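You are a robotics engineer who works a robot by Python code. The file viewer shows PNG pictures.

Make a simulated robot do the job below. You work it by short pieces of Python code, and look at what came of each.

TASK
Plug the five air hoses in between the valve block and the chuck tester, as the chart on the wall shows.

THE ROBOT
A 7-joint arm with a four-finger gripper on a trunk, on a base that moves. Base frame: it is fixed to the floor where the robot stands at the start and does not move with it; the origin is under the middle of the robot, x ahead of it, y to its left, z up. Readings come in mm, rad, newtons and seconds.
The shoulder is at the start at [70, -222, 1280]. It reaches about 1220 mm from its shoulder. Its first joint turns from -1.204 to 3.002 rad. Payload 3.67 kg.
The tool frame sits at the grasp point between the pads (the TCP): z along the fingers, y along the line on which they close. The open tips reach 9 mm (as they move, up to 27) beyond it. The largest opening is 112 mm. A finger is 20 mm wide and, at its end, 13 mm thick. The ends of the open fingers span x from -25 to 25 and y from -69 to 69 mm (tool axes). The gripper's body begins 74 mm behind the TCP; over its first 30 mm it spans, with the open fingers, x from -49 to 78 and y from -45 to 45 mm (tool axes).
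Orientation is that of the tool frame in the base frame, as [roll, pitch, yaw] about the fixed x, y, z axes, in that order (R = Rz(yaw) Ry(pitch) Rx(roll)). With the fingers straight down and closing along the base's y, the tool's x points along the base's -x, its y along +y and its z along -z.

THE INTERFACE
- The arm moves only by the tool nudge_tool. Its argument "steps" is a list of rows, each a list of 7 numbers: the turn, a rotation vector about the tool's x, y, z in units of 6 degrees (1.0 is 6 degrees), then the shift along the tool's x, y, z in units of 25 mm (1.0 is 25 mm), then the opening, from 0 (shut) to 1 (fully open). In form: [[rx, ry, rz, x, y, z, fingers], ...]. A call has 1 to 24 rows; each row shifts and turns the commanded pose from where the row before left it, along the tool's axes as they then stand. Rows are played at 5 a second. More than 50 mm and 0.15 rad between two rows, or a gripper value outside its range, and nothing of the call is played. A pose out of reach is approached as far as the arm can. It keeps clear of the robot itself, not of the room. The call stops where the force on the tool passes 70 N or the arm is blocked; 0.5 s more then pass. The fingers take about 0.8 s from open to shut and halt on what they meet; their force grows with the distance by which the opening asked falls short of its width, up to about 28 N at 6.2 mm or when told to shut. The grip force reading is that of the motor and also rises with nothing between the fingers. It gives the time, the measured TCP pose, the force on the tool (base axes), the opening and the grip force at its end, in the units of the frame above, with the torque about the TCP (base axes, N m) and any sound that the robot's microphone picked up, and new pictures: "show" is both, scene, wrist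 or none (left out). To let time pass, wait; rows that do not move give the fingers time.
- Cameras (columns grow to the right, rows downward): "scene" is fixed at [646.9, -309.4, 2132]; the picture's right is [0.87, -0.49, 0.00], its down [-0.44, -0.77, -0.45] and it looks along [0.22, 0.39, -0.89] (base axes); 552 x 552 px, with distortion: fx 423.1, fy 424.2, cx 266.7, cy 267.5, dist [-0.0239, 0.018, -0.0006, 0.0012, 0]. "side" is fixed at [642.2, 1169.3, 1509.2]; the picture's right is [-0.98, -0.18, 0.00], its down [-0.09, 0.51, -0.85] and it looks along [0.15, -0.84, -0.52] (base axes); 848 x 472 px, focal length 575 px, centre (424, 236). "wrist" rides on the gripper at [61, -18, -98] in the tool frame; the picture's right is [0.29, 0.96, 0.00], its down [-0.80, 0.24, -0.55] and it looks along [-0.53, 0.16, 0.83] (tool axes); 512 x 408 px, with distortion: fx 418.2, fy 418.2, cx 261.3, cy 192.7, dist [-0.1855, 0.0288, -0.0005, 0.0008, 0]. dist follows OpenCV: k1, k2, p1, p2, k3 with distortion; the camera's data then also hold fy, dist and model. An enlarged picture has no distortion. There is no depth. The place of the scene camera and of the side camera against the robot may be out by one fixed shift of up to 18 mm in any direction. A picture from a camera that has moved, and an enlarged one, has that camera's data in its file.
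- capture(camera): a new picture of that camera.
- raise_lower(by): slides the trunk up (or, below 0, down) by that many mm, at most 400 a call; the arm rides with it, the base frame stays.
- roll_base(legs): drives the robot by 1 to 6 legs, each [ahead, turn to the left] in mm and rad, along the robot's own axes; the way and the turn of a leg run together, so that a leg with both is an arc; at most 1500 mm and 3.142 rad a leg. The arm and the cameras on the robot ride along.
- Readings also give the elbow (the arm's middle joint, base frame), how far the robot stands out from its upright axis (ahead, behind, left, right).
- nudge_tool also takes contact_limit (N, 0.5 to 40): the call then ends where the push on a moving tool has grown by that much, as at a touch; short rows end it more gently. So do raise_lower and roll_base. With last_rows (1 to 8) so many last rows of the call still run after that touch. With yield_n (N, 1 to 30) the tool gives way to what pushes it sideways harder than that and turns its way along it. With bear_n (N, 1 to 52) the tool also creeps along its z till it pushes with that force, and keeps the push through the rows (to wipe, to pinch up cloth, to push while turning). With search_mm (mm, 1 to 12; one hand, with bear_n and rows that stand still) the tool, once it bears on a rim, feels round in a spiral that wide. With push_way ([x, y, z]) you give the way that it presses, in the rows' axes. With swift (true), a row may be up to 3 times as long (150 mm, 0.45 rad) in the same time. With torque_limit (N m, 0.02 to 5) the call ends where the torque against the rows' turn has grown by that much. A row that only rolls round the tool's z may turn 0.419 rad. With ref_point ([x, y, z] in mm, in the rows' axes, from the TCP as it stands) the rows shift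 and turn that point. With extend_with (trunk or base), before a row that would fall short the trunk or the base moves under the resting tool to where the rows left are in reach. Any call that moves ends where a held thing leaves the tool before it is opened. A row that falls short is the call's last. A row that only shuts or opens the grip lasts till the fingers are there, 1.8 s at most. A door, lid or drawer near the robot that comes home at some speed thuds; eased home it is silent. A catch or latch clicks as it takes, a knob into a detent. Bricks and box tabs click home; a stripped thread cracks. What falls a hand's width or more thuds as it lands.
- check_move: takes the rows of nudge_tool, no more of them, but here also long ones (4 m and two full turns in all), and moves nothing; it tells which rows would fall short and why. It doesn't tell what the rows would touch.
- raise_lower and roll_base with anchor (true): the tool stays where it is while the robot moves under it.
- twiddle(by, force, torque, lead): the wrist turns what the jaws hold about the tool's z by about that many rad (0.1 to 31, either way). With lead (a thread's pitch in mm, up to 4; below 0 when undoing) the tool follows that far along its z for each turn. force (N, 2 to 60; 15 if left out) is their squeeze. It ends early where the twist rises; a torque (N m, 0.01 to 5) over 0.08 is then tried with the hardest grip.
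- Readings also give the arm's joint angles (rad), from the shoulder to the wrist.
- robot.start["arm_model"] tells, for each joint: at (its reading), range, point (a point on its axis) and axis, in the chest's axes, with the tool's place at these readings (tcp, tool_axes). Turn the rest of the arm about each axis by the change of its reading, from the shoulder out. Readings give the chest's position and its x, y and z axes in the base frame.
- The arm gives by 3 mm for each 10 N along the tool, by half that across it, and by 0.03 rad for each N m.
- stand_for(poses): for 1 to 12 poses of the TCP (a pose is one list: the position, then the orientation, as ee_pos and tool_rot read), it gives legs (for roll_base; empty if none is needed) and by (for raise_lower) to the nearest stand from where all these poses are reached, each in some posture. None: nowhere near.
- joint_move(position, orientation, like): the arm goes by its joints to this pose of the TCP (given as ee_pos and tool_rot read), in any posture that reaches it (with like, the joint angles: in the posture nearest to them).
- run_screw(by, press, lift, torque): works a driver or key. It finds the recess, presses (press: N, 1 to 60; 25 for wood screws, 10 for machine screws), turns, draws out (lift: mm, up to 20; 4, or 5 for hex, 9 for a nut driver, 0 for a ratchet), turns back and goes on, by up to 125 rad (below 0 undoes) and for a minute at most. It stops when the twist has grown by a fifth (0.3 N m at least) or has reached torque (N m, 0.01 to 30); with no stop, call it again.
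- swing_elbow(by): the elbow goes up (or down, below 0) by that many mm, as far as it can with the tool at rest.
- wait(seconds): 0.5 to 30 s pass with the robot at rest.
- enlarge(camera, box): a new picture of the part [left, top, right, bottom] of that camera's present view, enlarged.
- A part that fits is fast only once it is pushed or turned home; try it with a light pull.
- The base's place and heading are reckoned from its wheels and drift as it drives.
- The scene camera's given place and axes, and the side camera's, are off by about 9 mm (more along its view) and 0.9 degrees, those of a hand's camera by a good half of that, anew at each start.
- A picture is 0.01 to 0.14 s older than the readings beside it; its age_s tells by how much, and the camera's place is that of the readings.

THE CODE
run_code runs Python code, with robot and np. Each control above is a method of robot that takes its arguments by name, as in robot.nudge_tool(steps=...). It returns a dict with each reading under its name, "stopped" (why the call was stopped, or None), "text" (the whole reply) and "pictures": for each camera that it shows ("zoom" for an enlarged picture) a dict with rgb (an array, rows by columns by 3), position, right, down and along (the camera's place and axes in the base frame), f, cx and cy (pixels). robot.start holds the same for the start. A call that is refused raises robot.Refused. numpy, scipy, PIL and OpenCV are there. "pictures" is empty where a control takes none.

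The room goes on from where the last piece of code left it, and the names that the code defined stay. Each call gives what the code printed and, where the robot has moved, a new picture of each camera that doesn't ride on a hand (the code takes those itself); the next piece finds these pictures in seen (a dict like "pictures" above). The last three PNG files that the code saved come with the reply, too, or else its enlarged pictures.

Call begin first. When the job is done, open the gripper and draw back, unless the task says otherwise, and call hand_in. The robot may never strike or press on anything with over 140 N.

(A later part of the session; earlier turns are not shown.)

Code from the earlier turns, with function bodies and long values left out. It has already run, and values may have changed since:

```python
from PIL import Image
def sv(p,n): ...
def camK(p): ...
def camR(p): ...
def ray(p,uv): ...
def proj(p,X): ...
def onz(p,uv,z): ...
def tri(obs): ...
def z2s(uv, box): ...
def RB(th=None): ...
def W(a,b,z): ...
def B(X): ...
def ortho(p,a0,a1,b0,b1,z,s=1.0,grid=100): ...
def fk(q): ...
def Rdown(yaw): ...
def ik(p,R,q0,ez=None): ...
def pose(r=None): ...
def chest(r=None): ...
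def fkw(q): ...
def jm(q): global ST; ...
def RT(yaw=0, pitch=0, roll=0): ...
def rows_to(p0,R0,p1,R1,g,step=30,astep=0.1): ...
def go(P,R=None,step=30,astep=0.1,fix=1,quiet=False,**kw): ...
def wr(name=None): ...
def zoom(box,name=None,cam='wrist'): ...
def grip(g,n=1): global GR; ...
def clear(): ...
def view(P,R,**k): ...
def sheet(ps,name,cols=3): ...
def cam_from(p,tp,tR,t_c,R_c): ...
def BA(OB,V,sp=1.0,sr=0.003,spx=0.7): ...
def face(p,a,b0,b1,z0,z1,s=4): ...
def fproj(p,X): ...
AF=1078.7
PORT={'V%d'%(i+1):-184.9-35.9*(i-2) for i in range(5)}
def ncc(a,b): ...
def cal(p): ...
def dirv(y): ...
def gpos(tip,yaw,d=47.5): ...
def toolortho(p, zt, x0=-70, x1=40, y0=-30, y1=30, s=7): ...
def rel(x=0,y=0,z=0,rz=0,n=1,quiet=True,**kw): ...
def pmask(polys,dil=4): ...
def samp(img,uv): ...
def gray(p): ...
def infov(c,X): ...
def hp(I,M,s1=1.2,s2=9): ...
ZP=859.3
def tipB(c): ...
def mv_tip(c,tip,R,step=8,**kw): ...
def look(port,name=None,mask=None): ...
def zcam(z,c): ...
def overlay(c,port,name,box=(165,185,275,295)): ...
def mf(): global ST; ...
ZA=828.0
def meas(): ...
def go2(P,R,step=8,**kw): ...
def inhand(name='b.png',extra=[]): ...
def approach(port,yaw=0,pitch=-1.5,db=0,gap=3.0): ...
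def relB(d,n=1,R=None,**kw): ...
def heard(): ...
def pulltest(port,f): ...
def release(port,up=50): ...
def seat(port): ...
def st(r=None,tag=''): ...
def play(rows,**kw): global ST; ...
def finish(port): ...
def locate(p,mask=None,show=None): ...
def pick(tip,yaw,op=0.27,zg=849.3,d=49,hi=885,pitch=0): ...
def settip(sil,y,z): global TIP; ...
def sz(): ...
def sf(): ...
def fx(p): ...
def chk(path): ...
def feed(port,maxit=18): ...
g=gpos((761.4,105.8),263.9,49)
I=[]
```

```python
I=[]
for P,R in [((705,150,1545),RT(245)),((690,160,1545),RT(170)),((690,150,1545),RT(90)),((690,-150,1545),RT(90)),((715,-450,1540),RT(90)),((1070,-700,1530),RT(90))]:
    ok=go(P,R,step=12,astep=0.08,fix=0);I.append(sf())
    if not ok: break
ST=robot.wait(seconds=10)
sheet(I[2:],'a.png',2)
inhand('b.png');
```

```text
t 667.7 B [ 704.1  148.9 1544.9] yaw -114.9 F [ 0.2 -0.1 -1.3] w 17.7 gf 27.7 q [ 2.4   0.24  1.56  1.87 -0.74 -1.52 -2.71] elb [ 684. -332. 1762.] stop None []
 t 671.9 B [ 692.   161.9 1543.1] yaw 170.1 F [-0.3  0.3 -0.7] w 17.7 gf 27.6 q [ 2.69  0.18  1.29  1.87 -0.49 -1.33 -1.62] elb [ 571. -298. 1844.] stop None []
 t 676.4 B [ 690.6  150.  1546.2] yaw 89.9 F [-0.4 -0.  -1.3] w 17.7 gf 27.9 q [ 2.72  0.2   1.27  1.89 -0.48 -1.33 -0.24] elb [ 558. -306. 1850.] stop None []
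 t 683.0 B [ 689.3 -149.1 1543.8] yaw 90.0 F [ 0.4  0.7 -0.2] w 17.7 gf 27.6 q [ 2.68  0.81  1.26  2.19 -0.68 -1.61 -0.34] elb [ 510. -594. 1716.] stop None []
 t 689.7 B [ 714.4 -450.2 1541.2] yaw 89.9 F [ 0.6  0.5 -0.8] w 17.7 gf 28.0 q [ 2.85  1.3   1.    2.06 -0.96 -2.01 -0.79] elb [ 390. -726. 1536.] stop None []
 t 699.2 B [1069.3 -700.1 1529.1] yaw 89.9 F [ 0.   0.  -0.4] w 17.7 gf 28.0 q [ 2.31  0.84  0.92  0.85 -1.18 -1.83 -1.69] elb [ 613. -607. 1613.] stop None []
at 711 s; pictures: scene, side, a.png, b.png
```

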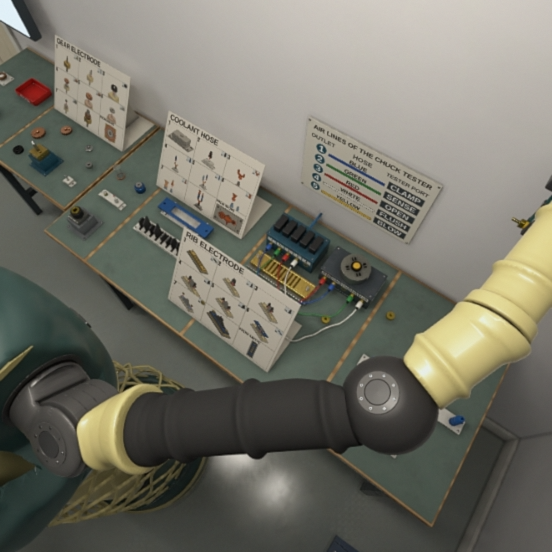

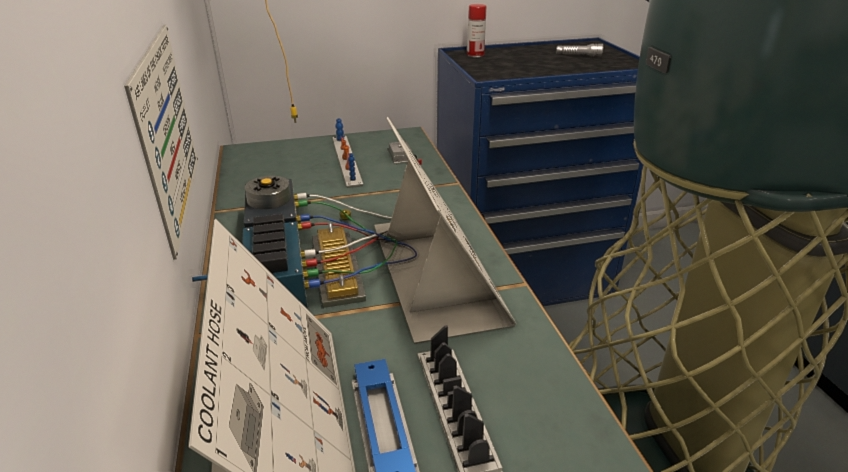

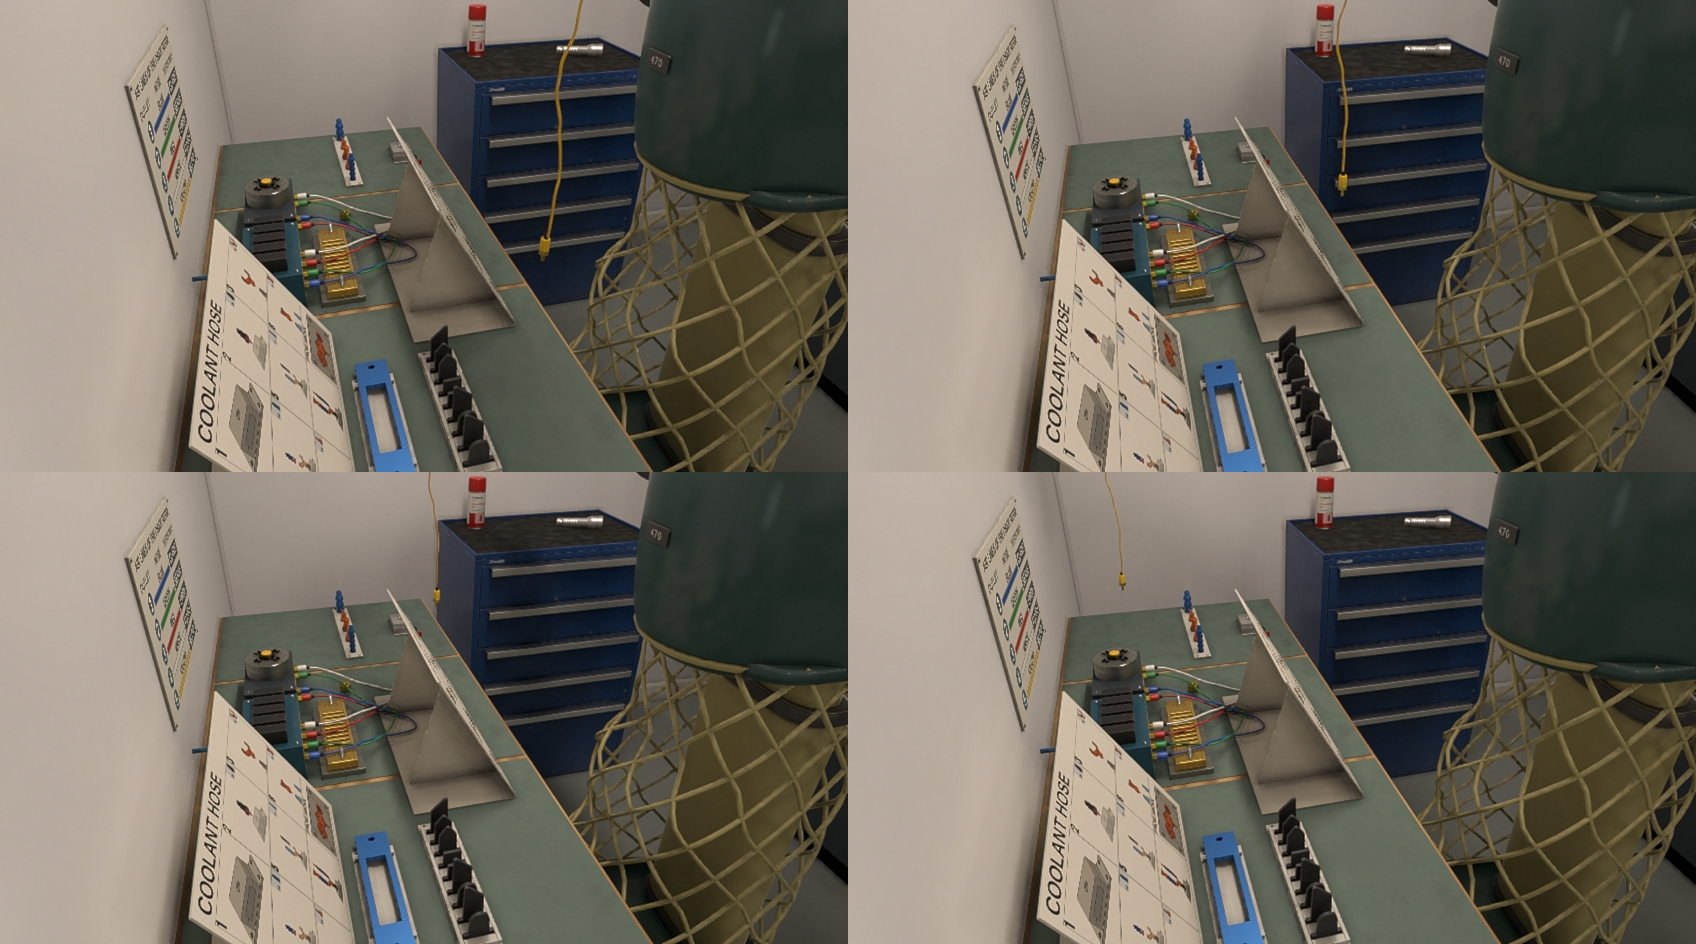

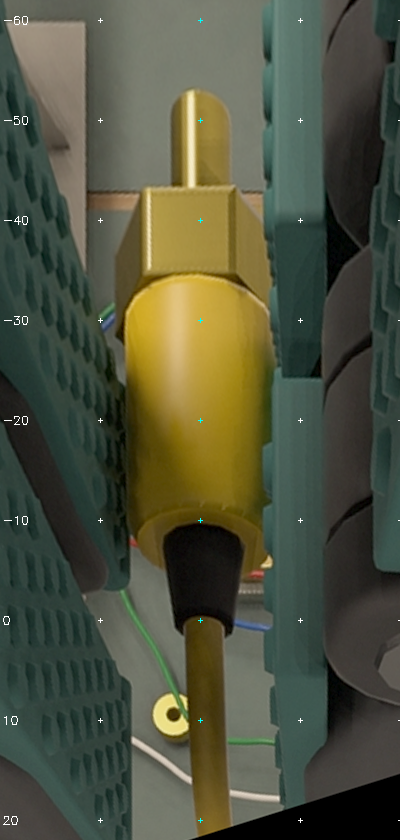

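```python
I=[]
for P,R in [((1075,-745,1395),RT(90)),((1060,-540,1335),RT(90)),((1050,-400,1220),RT(88)),((1040,-330,1090),RT(75)),((1026,-385,1000),RT(20)),((1023,-408,935),RT(0))]:
    ok=go(P,R,step=12,astep=0.08,fix=0);I.append(zoom([180,30,500,270],None,'side'))
    if not ok: break
sheet([I[1],I[2],I[3],I[5]],'a.png',2);print(clear())
w=wr('b.png');Image.fromarray(ortho(cal(w),970,1080,-490,-330,857,5,10)).save('c.png')
```

```text
t 717.5 B [1074.4 -745.4 1394.4] yaw 90.0 F [ 0.1 -0.3 -1.2] w 17.7 gf 28.2 q [ 2.21  0.94  0.87  0.94 -1.18 -1.66 -1.71] elb [ 606. -642. 1558.] stop None []
 t 722.0 B [1060.  -538.2 1335.1] yaw 90.0 F [-0.4 -0.  -0.8] w 17.7 gf 27.5 q [ 2.24  0.96  0.89  1.44 -1.19 -1.52 -1.26] elb [ 592. -646. 1566.] stop None []
 t 726.1 B [1050.  -399.9 1217.9] yaw 87.9 F [-0.4 -0.   0.1] w 17.7 gf 27.3 q [ 2.13  0.88  0.87  1.65 -1.23 -1.32 -0.96] elb [ 640. -626. 1551.] stop None []
 t 729.9 B [1040.1 -334.3 1090.8] yaw 75.2 F [0.1 1.1 0.8] w 17.7 gf 27.7 q [ 2.    0.79  0.83  1.71 -1.31 -1.11 -0.59] elb [ 690. -594. 1514.] stop None []
 t 733.1 B [1026.4 -384.3 1001.3] yaw 19.7 F [ 1.  -0.2  0.5] w 17.7 gf 27.7 q [ 1.93  0.81  0.71  1.68 -1.35 -0.96  0.32] elb [ 692. -605. 1491.] stop None []
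 t 734.7 B [1022.7 -408.2  933.1] yaw 0.1 F [-1.   0.   0.1] w 17.7 gf 27.2 q [ 1.85  0.79  0.66  1.63 -1.36 -0.87  0.64] elb [ 702. -596. 1460.] stop None []
177
at 735 s; pictures: scene, side, a.png, b.png, c.png
```

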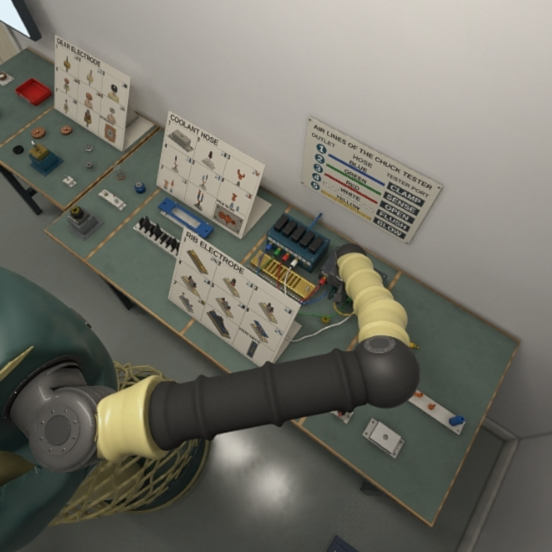

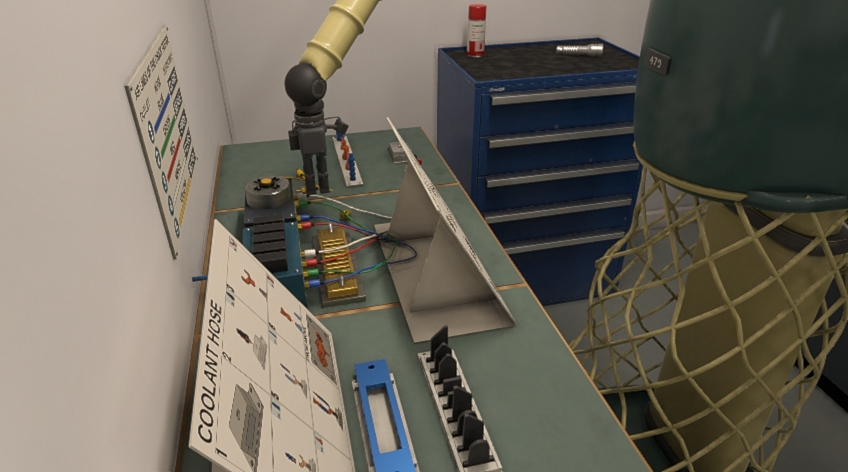

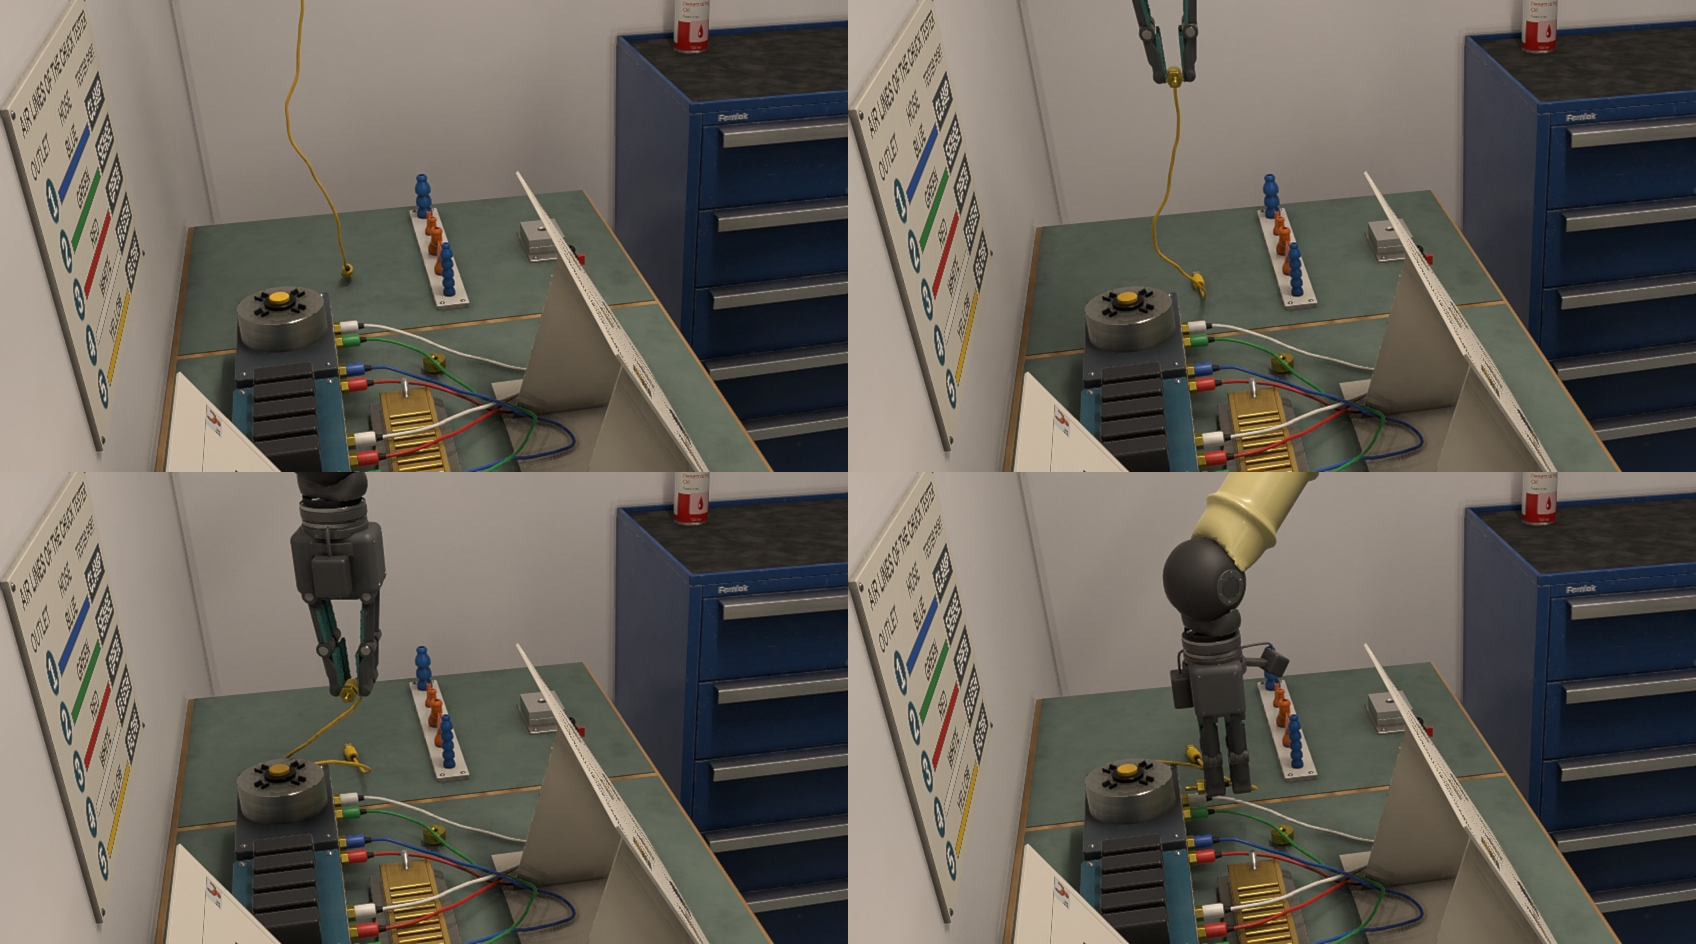

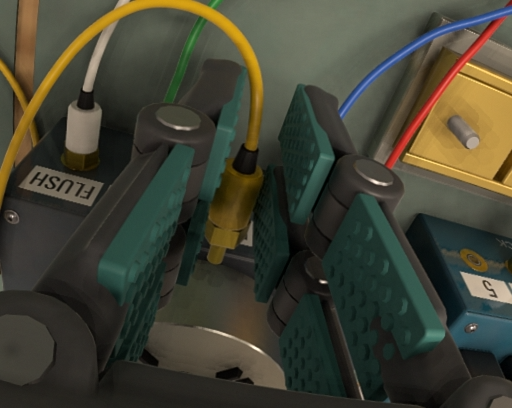

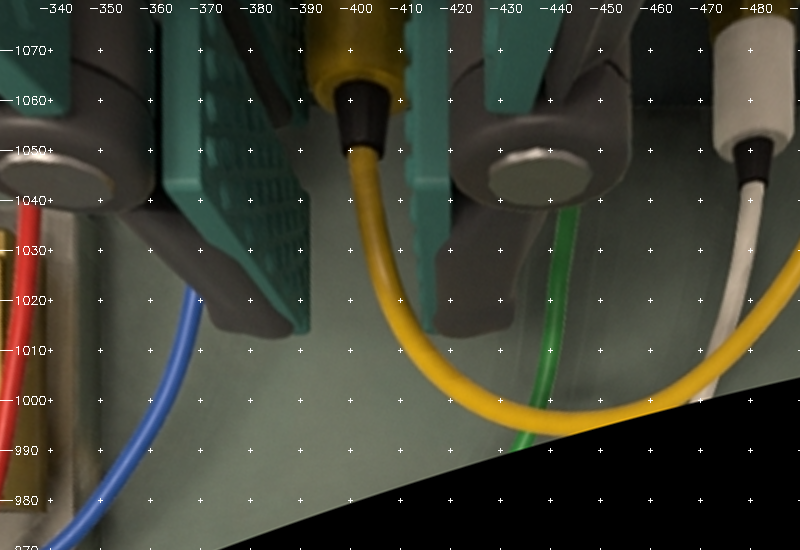

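```python
ST=robot.swing_elbow(by=-25);st()
c=approach('T3',pitch=-0.3)
e=tipB(c)-[AF,PORT['T3'],ZP]
overlay(c,'T3','b.png')
if abs(e[1])<1.2 and abs(e[2])<1.6: 
    done=finish('T3')
    if done:
        go((1020,-420,1010),RT(0),fix=0,quiet=True);grip(1.0)
        go((1010,-600,1060),RT(0),fix=0)
        w1=cal(wr('c.png'))
```

```text
t 735.7 B [1023.1 -408.3  933.5] yaw 0.2 F [-0.6  0.5  0.3] w 17.7 gf 28.1 q [ 1.78  0.84  0.78  1.62 -1.44 -0.94  0.65] elb [ 692. -613. 1438.] stop None []
  tip-port [-5.37  1.07 52.92] yaw 0.2 pitch 0.0 F [-0.64  0.52  0.3 ]
  tip-port [-4.48 -0.63 16.32] yaw 0.1 pitch -0.3 F [0.38 0.59 0.2 ]
  tip-port [-3.72  1.43  0.72] yaw 0.1 pitch -0.3 F [ 0.34 -0.71  0.4 ]
  tip-port [-2.34 -0.83  1.06] yaw -0.3 pitch 0.0 F [0.22 0.23 0.4 ]
  tip-port [-3.26 -0.24 -0.65] yaw 0.1 pitch -0.7 F [-0.18  0.08 -1.  ]
  tip-port [-2.58  0.67  0.02] yaw 0.2 pitch -0.3 F [-0.78 -0.96  0.  ]
  meanF [0.06 0.26 0.25] tq [-0.03  0.03 -0.01]
 t 741.0 B [1026.3 -408.8  881. ] yaw 0.3 F [ 0.2 -0.1  0.2] w 17.7 gf 28.1 q [ 1.72  0.8   0.76  1.57 -1.42 -0.88  0.63] elb [ 708. -600. 1408.] stop None []
  tip-port [-2.59  0.71  0.2 ] yaw 0.2 pitch -0.3 F [ 0.18 -0.08  0.2 ]
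  meanF [ 0.   -0.09  0.16] tq [ 0.01 -0.    0.  ]
  tip-port [-0.08  0.2   1.41] yaw 0.2 pitch -0.3 F [-0.14  0.17 -0.1 ]
  meanF [-0.57  2.83 -1.71] tq [0.03 0.05 0.14]
  tip-port [2.8  0.07 0.24] yaw 0.1 pitch -0.3 F [-0.17  2.72 -1.7 ]
  meanF [-2.75  0.95  1.38] tq [ 0.02 -0.01  0.01]
  tip-port [3.88 0.16 0.17] yaw -0.2 pitch -0.1 F [-3.42  0.47  1.1 ]
  meanF [-3.33  1.98  1.24] tq [0.06 0.04 0.1 ]
  tip-port [6.68 0.19 0.3 ] yaw 0.0 pitch -0.2 F [-2.6   1.53  0.7 ]
  meanF [-7.79 -0.01 -0.35] tq [-0.01  0.16  0.  ]
  tip-port [8.67 0.22 0.28] yaw -0.2 pitch -0.6 F [-7.29 -0.05  0.2 ]
  meanF [-10.19  -0.88   2.32] tq [-0.01  0.09 -0.04]
  tip-port [9.29 0.29 0.33] yaw -0.3 pitch -0.4 F [-11.01  -1.42   1.7 ]
  meanF [-11.41  -0.09   0.63] tq [ 0.01  0.21 -0.01]
  tip-port [9.67 0.28 0.31] yaw -0.2 pitch -0.7 F [-10.6   -0.06   1.1 ]
  meanF [-9.49 -1.76  0.36] tq [-0.01  0.19 -0.1 ]
  tip-port [12.09  0.32  0.36] yaw -0.3 pitch -0.7 F [-9.67 -1.38  0.  ]
   >> ['heard: snap']
  meanF [-10.9    0.38   0.12] tq [-0.    0.3   0.03]
  tip-port [14.11  0.31  0.4 ] yaw -0.2 pitch -0.6 F [-11.25  -0.76  -0.6 ]
  meanF [-15.01   1.95   0.62] tq [0.06 0.32 0.04]
  tip-port [14.09  0.33  0.37] yaw -0.1 pitch -0.8 F [-14.31   2.64  -0.1 ]
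  meanF [-20.99   1.7    1.23] tq [0.04 0.33 0.06]
  tip-port [14.07  0.39  0.37] yaw -0.0 pitch -1.0 F [-21.88   1.51   1.2 ]
snap True depth 14.069692180423772
  tip-port [14.08  0.39  0.36] yaw -0.0 pitch -1.0 F [-21.88   1.51   1.2 ]
  meanF [ 1.14 -0.2  -1.96] tq [ 0.    0.13 -0.01]
  meanF [ 5.62 -0.52 -1.92] tq [-0.02 -0.04  0.  ]
  tip-port [14.06  0.37  0.45] yaw -0.2 pitch -0.2 F [ 5.45  0.35 -2.4 ]
pull 5.6 N, gave 0.02 mm
  meanF [-2.27  0.65 -0.45] tq [0.  0.1 0. ]
held True
 t 761.0 B [1043.8 -407.9  881.3] yaw -0.0 F [-0.4  0.4  0.9] w 23.1 gf 0.2 q [ 1.72  0.78  0.77  1.52 -1.39 -0.89  0.6 ] elb [ 717. -589. 1402.] stop None []
 t 763.4 B [1042.3 -408.1  930.7] yaw -0.0 F [-1.  -0.2 -0.1] w 23.1 gf 0.2 q [ 1.78  0.81  0.78  1.57 -1.39 -0.94  0.61] elb [ 700. -602. 1430.] stop None []
 t 765.4 B [1024.1 -420.  1012. ] yaw -0.0 F [0.1 0.6 0.1] w 111.7 gf 0.1 q [ 1.92  0.89  0.77  1.68 -1.38 -1.02  0.61] elb [ 666. -628. 1475.] stop None []
 t 767.7 B [1007.3 -600.4 1059.1] yaw -0.1 F [-0.6 -0.4 -0.1] w 111.7 gf 0.0 q [ 2.02  1.09  0.73  1.54 -1.34 -1.15  0.29] elb [ 573. -691. 1473.] stop None []
at 768 s; pictures: scene, side, b.png, a.png, c.png
```

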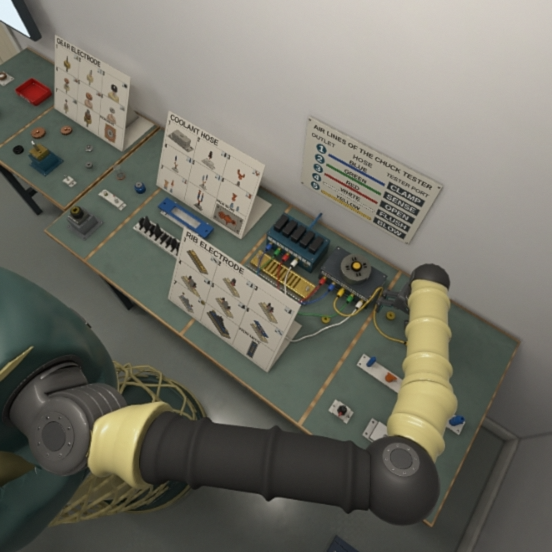

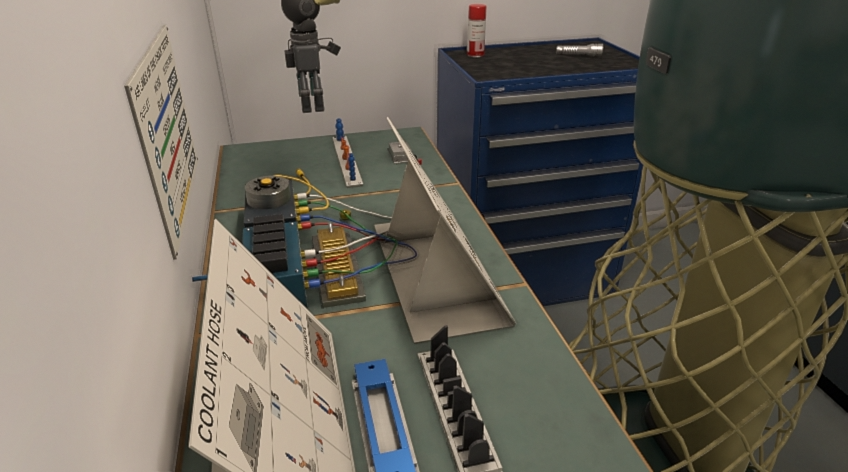

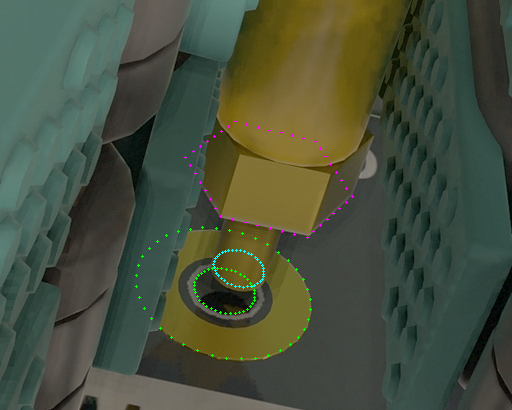

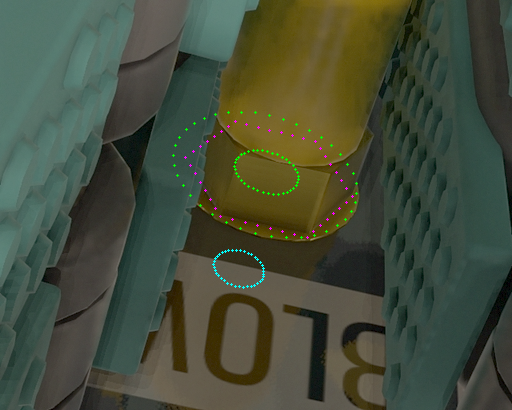

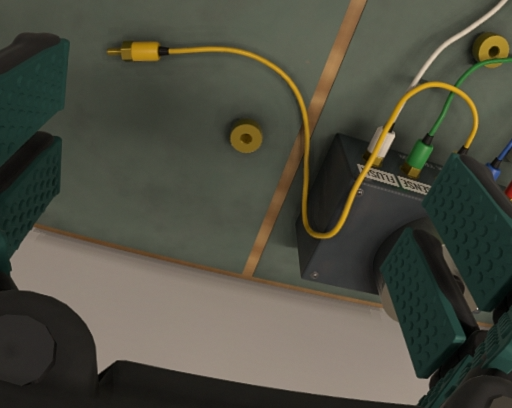

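```python
t_=B(onz(w1,(108,51),ZA));r_=B(onz(w1,(168,51),ZA));yw=np.degrees(np.arctan2(*(t_-r_)[[1,0]]));print(t_,r_,yw)
grip(0.6)
g=gpos(t_,yw,75)
go((*g,1000),RT(yw),fix=0,quiet=True)
go((*g,935),RT(yw),step=15,fix=0)
w2=cal(wr('b.png'))
Image.fromarray(ortho(w2,1010,1110,-750,-620,ZA,6,10)).save('c.png')
```

```text
[1063.   -709.69  828.  ] [1050.13 -662.02  828.  ] -74.89341730594909
 t 769.1 B [1006.8 -600.1 1060.2] yaw -0.1 F [ 0.1 -0.2  0.4] w 67.4 gf 0.1 q [ 2.02  1.09  0.73  1.54 -1.34 -1.15  0.29] elb [ 573. -691. 1473.] stop None []
 t 773.9 B [1045.  -637.8  931.2] yaw -74.8 F [0.8 0.1 0.7] w 67.4 gf 0.1 q [ 1.77  0.95  0.7   1.28 -1.2  -0.94  1.43] elb [ 646. -651. 1425.] stop None []
at 774 s; pictures: scene, side, b.png, c.png
```

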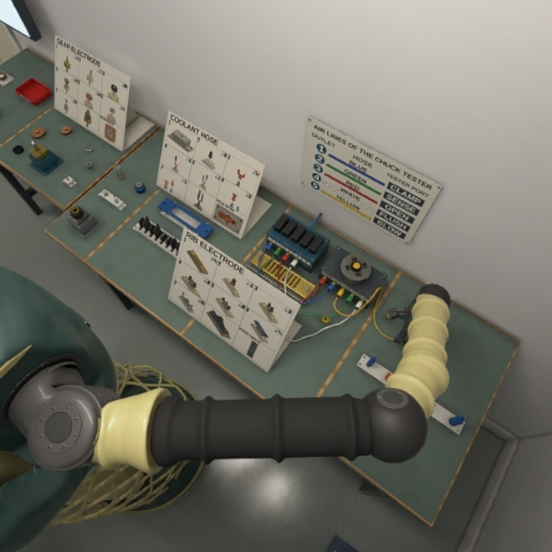

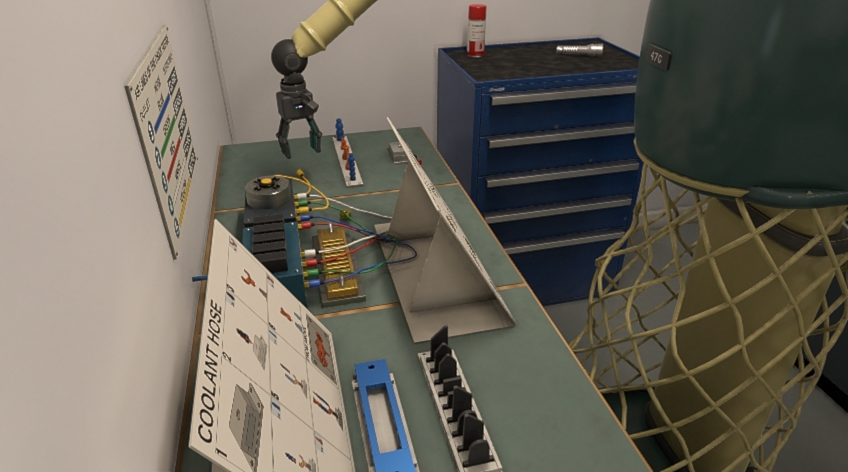

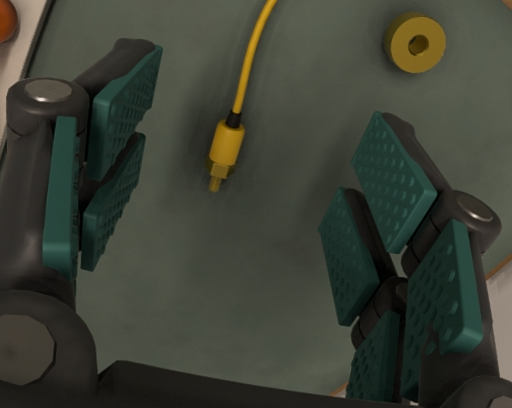

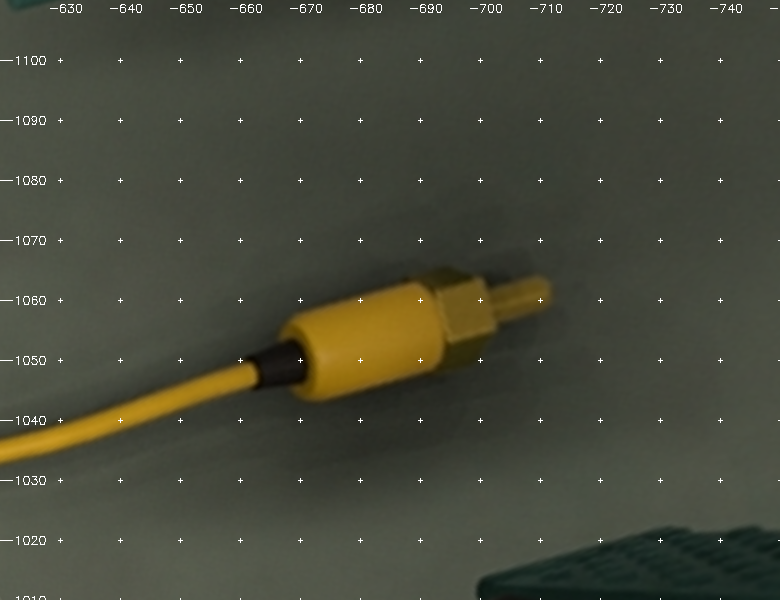

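```python
pick((1061.4,-711.2),-74.4,d=48.3)
```

```text
t 774.4 B [1044.6 -637.7  931.5] yaw -74.8 F [-0.8 -0.1 -0.3] w 29.9 gf 0.0 q [ 1.77  0.95  0.7   1.28 -1.2  -0.94  1.43] elb [ 644. -651. 1426.] stop None []
 t 778.0 B [1047.6 -663.7  849.7] yaw -74.6 F [ 0.1 -0.4  0.5] w 29.9 gf 0.0 q [ 1.63  0.9   0.7   1.13 -1.11 -0.86  1.31] elb [ 670. -636. 1370.] stop None []
 t 778.8 B [1048.4 -665.5  848.6] yaw -74.6 F [ 0.   0.3 -0.1] w 17.8 gf 27.5 q [ 1.63  0.9   0.7   1.13 -1.1  -0.86  1.31] elb [ 670. -636. 1370.] stop None []
grasp z 849.1753570664912 848.4155741769405 -> tip z 21.99546562171588
 t 779.8 B [1048.5 -666.1  872.5] yaw -74.6 F [-0.1  0.4  0. ] w 17.8 gf 27.7 q [ 1.68  0.91  0.68  1.17 -1.11 -0.88  1.32] elb [ 667. -641. 1387.] stop None []
at 780 s; pictures: scene, side, b.png
```

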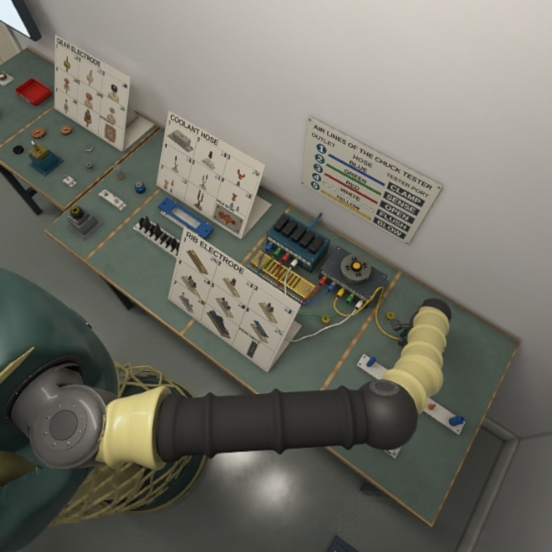

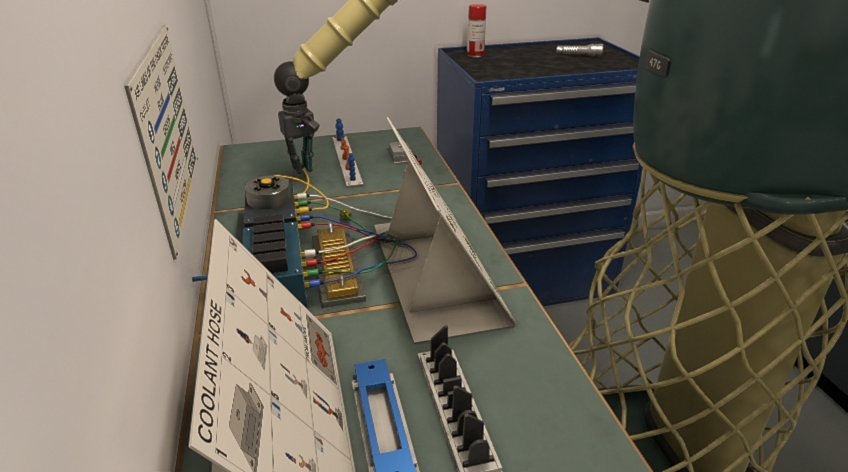

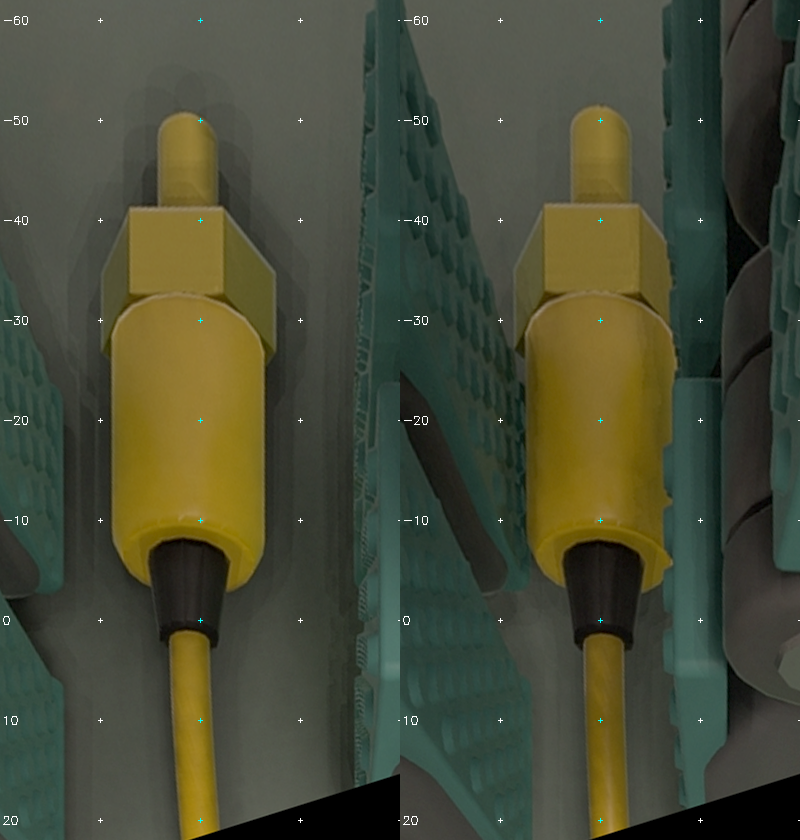

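```python
settip(-51.5,-0.1,22.0)
I=[];Wi=[]
for P,R in [((1040,-640,1050),RT(-65)),((1070,-520,1200),RT(-20)),((1120,-380,1190),RT(0)),((1110,-250,1060),RT(15)),((1050,-245,1000),RT(5)),((1024,-257,945),RT(0))]:
    ok=go(P,R,step=14,astep=0.08,fix=0,quiet=True);I.append(zoom([180,60,500,320],None,'side'));Wi.append(wr())
    if not ok: break
st();sheet(I[2:],'a.png',2);sheet(Wi,'b.png');print(clear())
```

```text
[-48.73  -0.1   22.  ]
 t 796.1 B [1024.4 -255.5  945.8] yaw -0.2 F [-0.6 -0.1 -0.3] w 17.8 gf 27.6 q [ 1.82  0.61  0.74  1.69 -1.41 -0.88  0.9 ] elb [ 765. -525. 1469.] stop None []
179
at 796 s; pictures: scene, side, a.png, b.png
```

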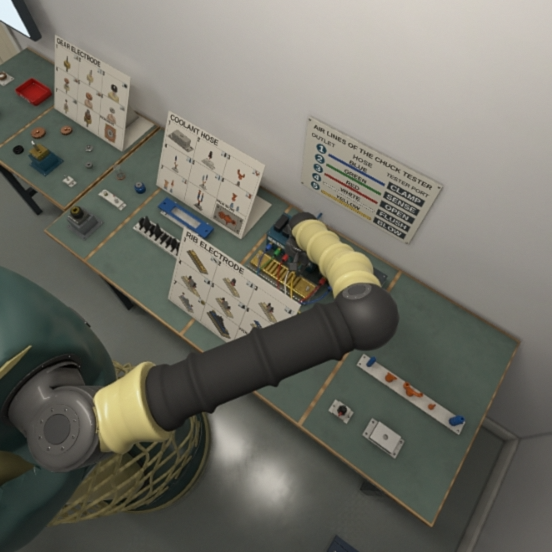

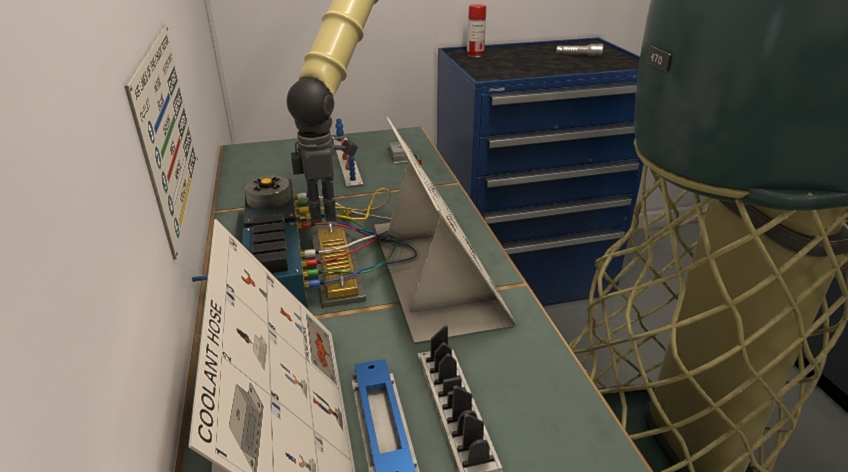

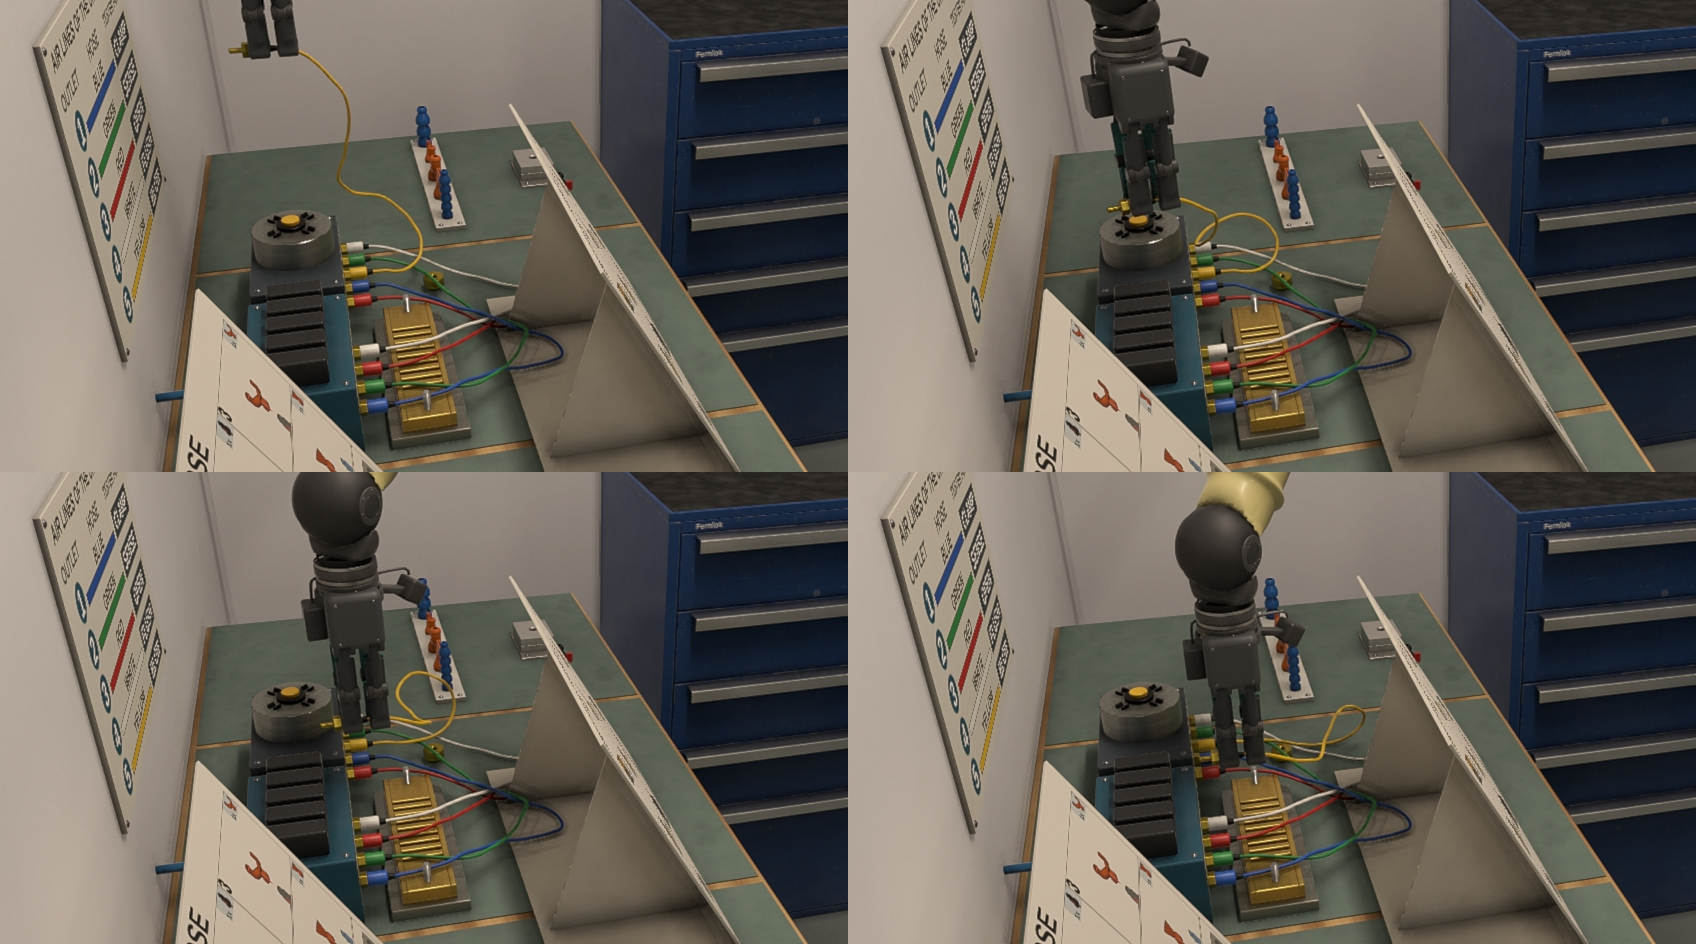

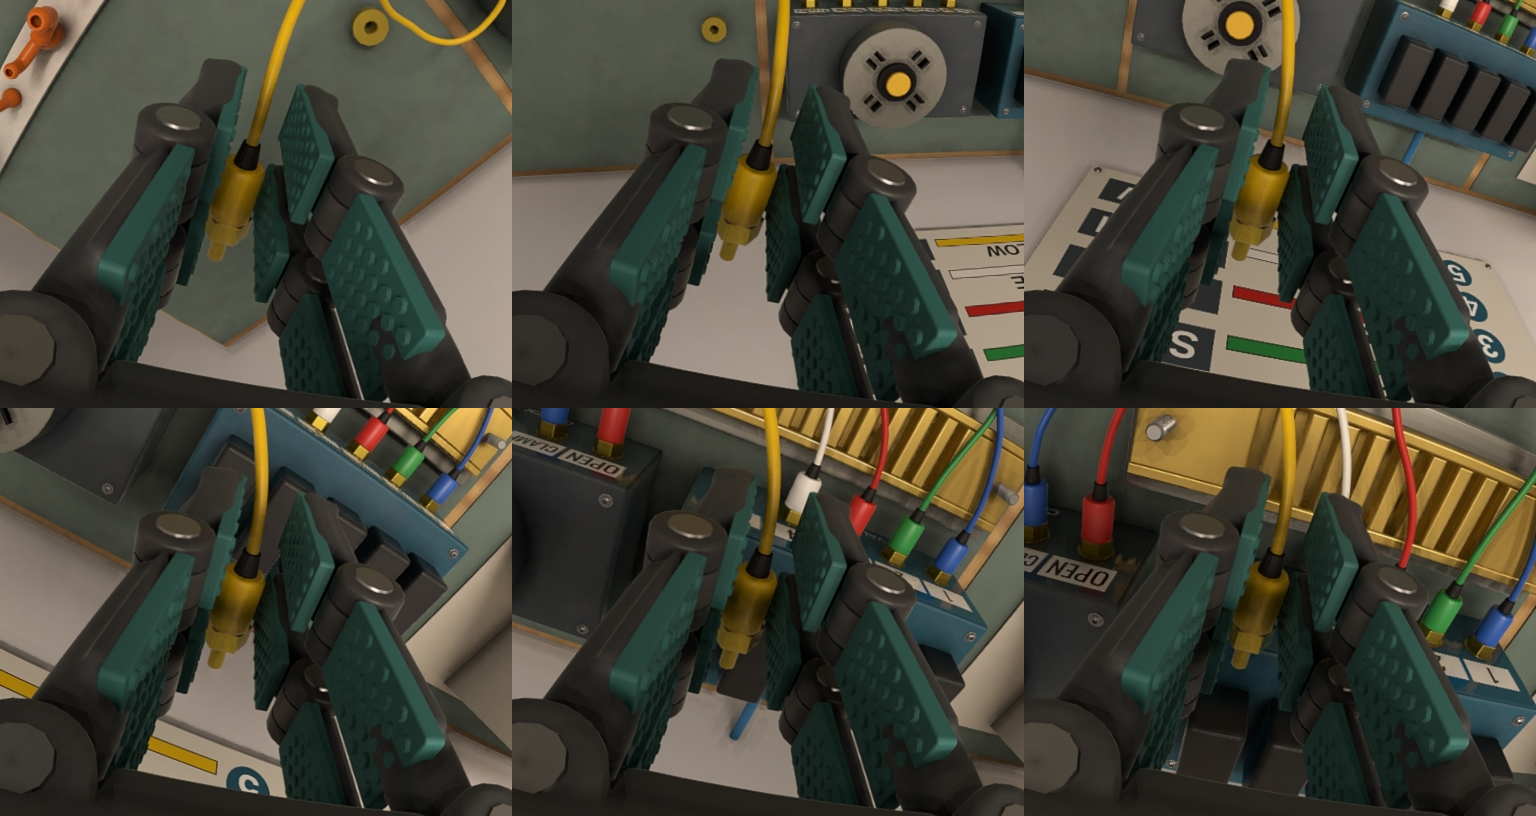

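```python
ST=robot.swing_elbow(by=-25);st()
c=approach('V5',pitch=-1.3)
e=tipB(c)-[AF,PORT['V5'],ZP]
overlay(c,'V5','b.png')
if abs(e[1])<1.2 and abs(e[2])<1.6: 
    done=finish('V5')
    zoom([230,160,430,310],'c.png','side')
```

```text
t 797.3 B [1024.3 -254.9  945.9] yaw -0.2 F [0.4 0.2 0.1] w 17.8 gf 27.7 q [ 1.75  0.67  0.86  1.69 -1.48 -0.97  0.92] elb [ 751. -546. 1438.] stop None []
  tip-port [-6.85  1.82 65.25] yaw -0.3 pitch 0.0 F [0.44 0.24 0.1 ]
  tip-port [-5.1  -0.66 13.34] yaw 0.3 pitch -1.7 F [ 0.09 -0.04 -0.8 ]
  tip-port [-1.73 -0.09  2.64] yaw -0.2 pitch -1.1 F [-1.02 -0.3   0.3 ]
  tip-port [-3.63 -1.37 -1.15] yaw -0.2 pitch -1.5 F [0.58 0.06 0.1 ]
  tip-port [-3.26  0.41 -0.19] yaw 0.3 pitch -1.5 F [-0.1   0.27  0.  ]
  meanF [ 0.07 -0.2  -0.09] tq [ 0.   -0.02  0.02]
 t 803.6 B [1026.8 -255.8  881.6] yaw 0.4 F [-0.   0.2 -0.6] w 17.8 gf 26.8 q [ 1.65  0.62  0.85  1.59 -1.49 -0.91  0.87] elb [ 765. -526. 1401.] stop None []
  tip-port [-3.2   0.34 -0.22] yaw 0.3 pitch -1.5 F [-0.01  0.22 -0.6 ]
  meanF [ 0.11  0.24 -0.15] tq [-0.03 -0.01  0.  ]
  tip-port [ 0.19 -0.13  1.17] yaw 0.3 pitch -1.5 F [0.91 0.79 0.9 ]
  meanF [-1.52  0.07 -0.92] tq [0.02 0.05 0.02]
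  tip-port [ 1.84  0.17 -0.04] yaw 0.3 pitch -1.6 F [-2.4   0.77 -1.1 ]
  meanF [-3.09 -1.19  0.74] tq [-0.04  0.01 -0.04]
  tip-port [ 4.42  0.4  -0.61] yaw 0.2 pitch -1.6 F [-3.66 -1.73  1.4 ]
  meanF [-3.09 -1.43  0.93] tq [-0.04  0.02 -0.06]
  tip-port [ 7.33  0.39 -0.6 ] yaw 0.2 pitch -1.6 F [-3.19 -0.95  0.3 ]
  meanF [-6.56  0.27 -0.13] tq [-0.    0.19  0.08]
  tip-port [ 8.99  0.35 -0.52] yaw 0.3 pitch -0.3 F [-7.53  0.39 -0.4 ]
  meanF [-8.85  2.51 -0.68] tq [0.06 0.21 0.12]
  tip-port [ 9.44  0.33 -0.49] yaw 0.0 pitch -0.1 F [-8.73  3.04 -0.8 ]
  meanF [-12.95   0.16  -0.08] tq [0.01 0.28 0.01]
  tip-port [10.6   0.34 -0.51] yaw -0.2 pitch -0.2 F [-13.11  -0.01  -0.3 ]
   >> ['heard: snap']
  meanF [-9.91 -0.31 -0.31] tq [-0.02  0.24 -0.03]
  tip-port [13.87  0.32 -0.48] yaw -0.2 pitch -0.2 F [-9.49  0.19 -0.6 ]
  meanF [-10.6   -0.99  -0.5 ] tq [-0.04  0.24 -0.02]
  tip-port [14.59  0.33 -0.45] yaw -0.2 pitch -0.1 F [-11.29  -1.07  -0.9 ]
  meanF [-12.2    1.52  -0.17] tq [0.04 0.28 0.02]
  tip-port [14.58  0.33 -0.44] yaw -0.1 pitch -0.3 F [-12.31   1.72   0.3 ]
  meanF [-19.33   0.83   2.82] tq [0.   0.32 0.04]
  tip-port [14.63  0.33 -0.46] yaw -0.1 pitch -0.4 F [-20.27   1.42   2.3 ]
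snap True depth 14.625362421094906
  tip-port [14.63  0.33 -0.47] yaw -0.1 pitch -0.4 F [-20.27   1.42   2.3 ]
  meanF [-1.82  0.54 -2.85] tq [-0.01  0.21  0.05]
  meanF [ 4.12  1.67 -4.21] tq [0.01 0.15 0.09]
  meanF [ 5.61  1.44 -3.17] tq [0.03 0.02 0.05]
  tip-port [14.47  0.28 -0.34] yaw -0.1 pitch 0.4 F [ 6.57  1.59 -2.7 ]
pull 5.6 N, gave 0.16 mm
  meanF [ 1.89  2.71 -3.85] tq [0.06 0.11 0.11]
held True
 t 824.8 B [1044.6 -256.5  883.2] yaw 0.0 F [0.5 0.3 0.5] w 23.3 gf 0.1 q [ 1.65  0.61  0.86  1.57 -1.49 -0.9   0.87] elb [ 771. -521. 1397.] stop None []
 t 827.2 B [1044.3 -255.4  930.8] yaw 0.0 F [-0.7 -0.2 -0.1] w 23.3 gf 0.0 q [ 1.73  0.64  0.85  1.62 -1.45 -0.94  0.87] elb [ 763. -532. 1432.] stop None []
at 827 s; pictures: scene, side, b.png, a.png, c.png
```

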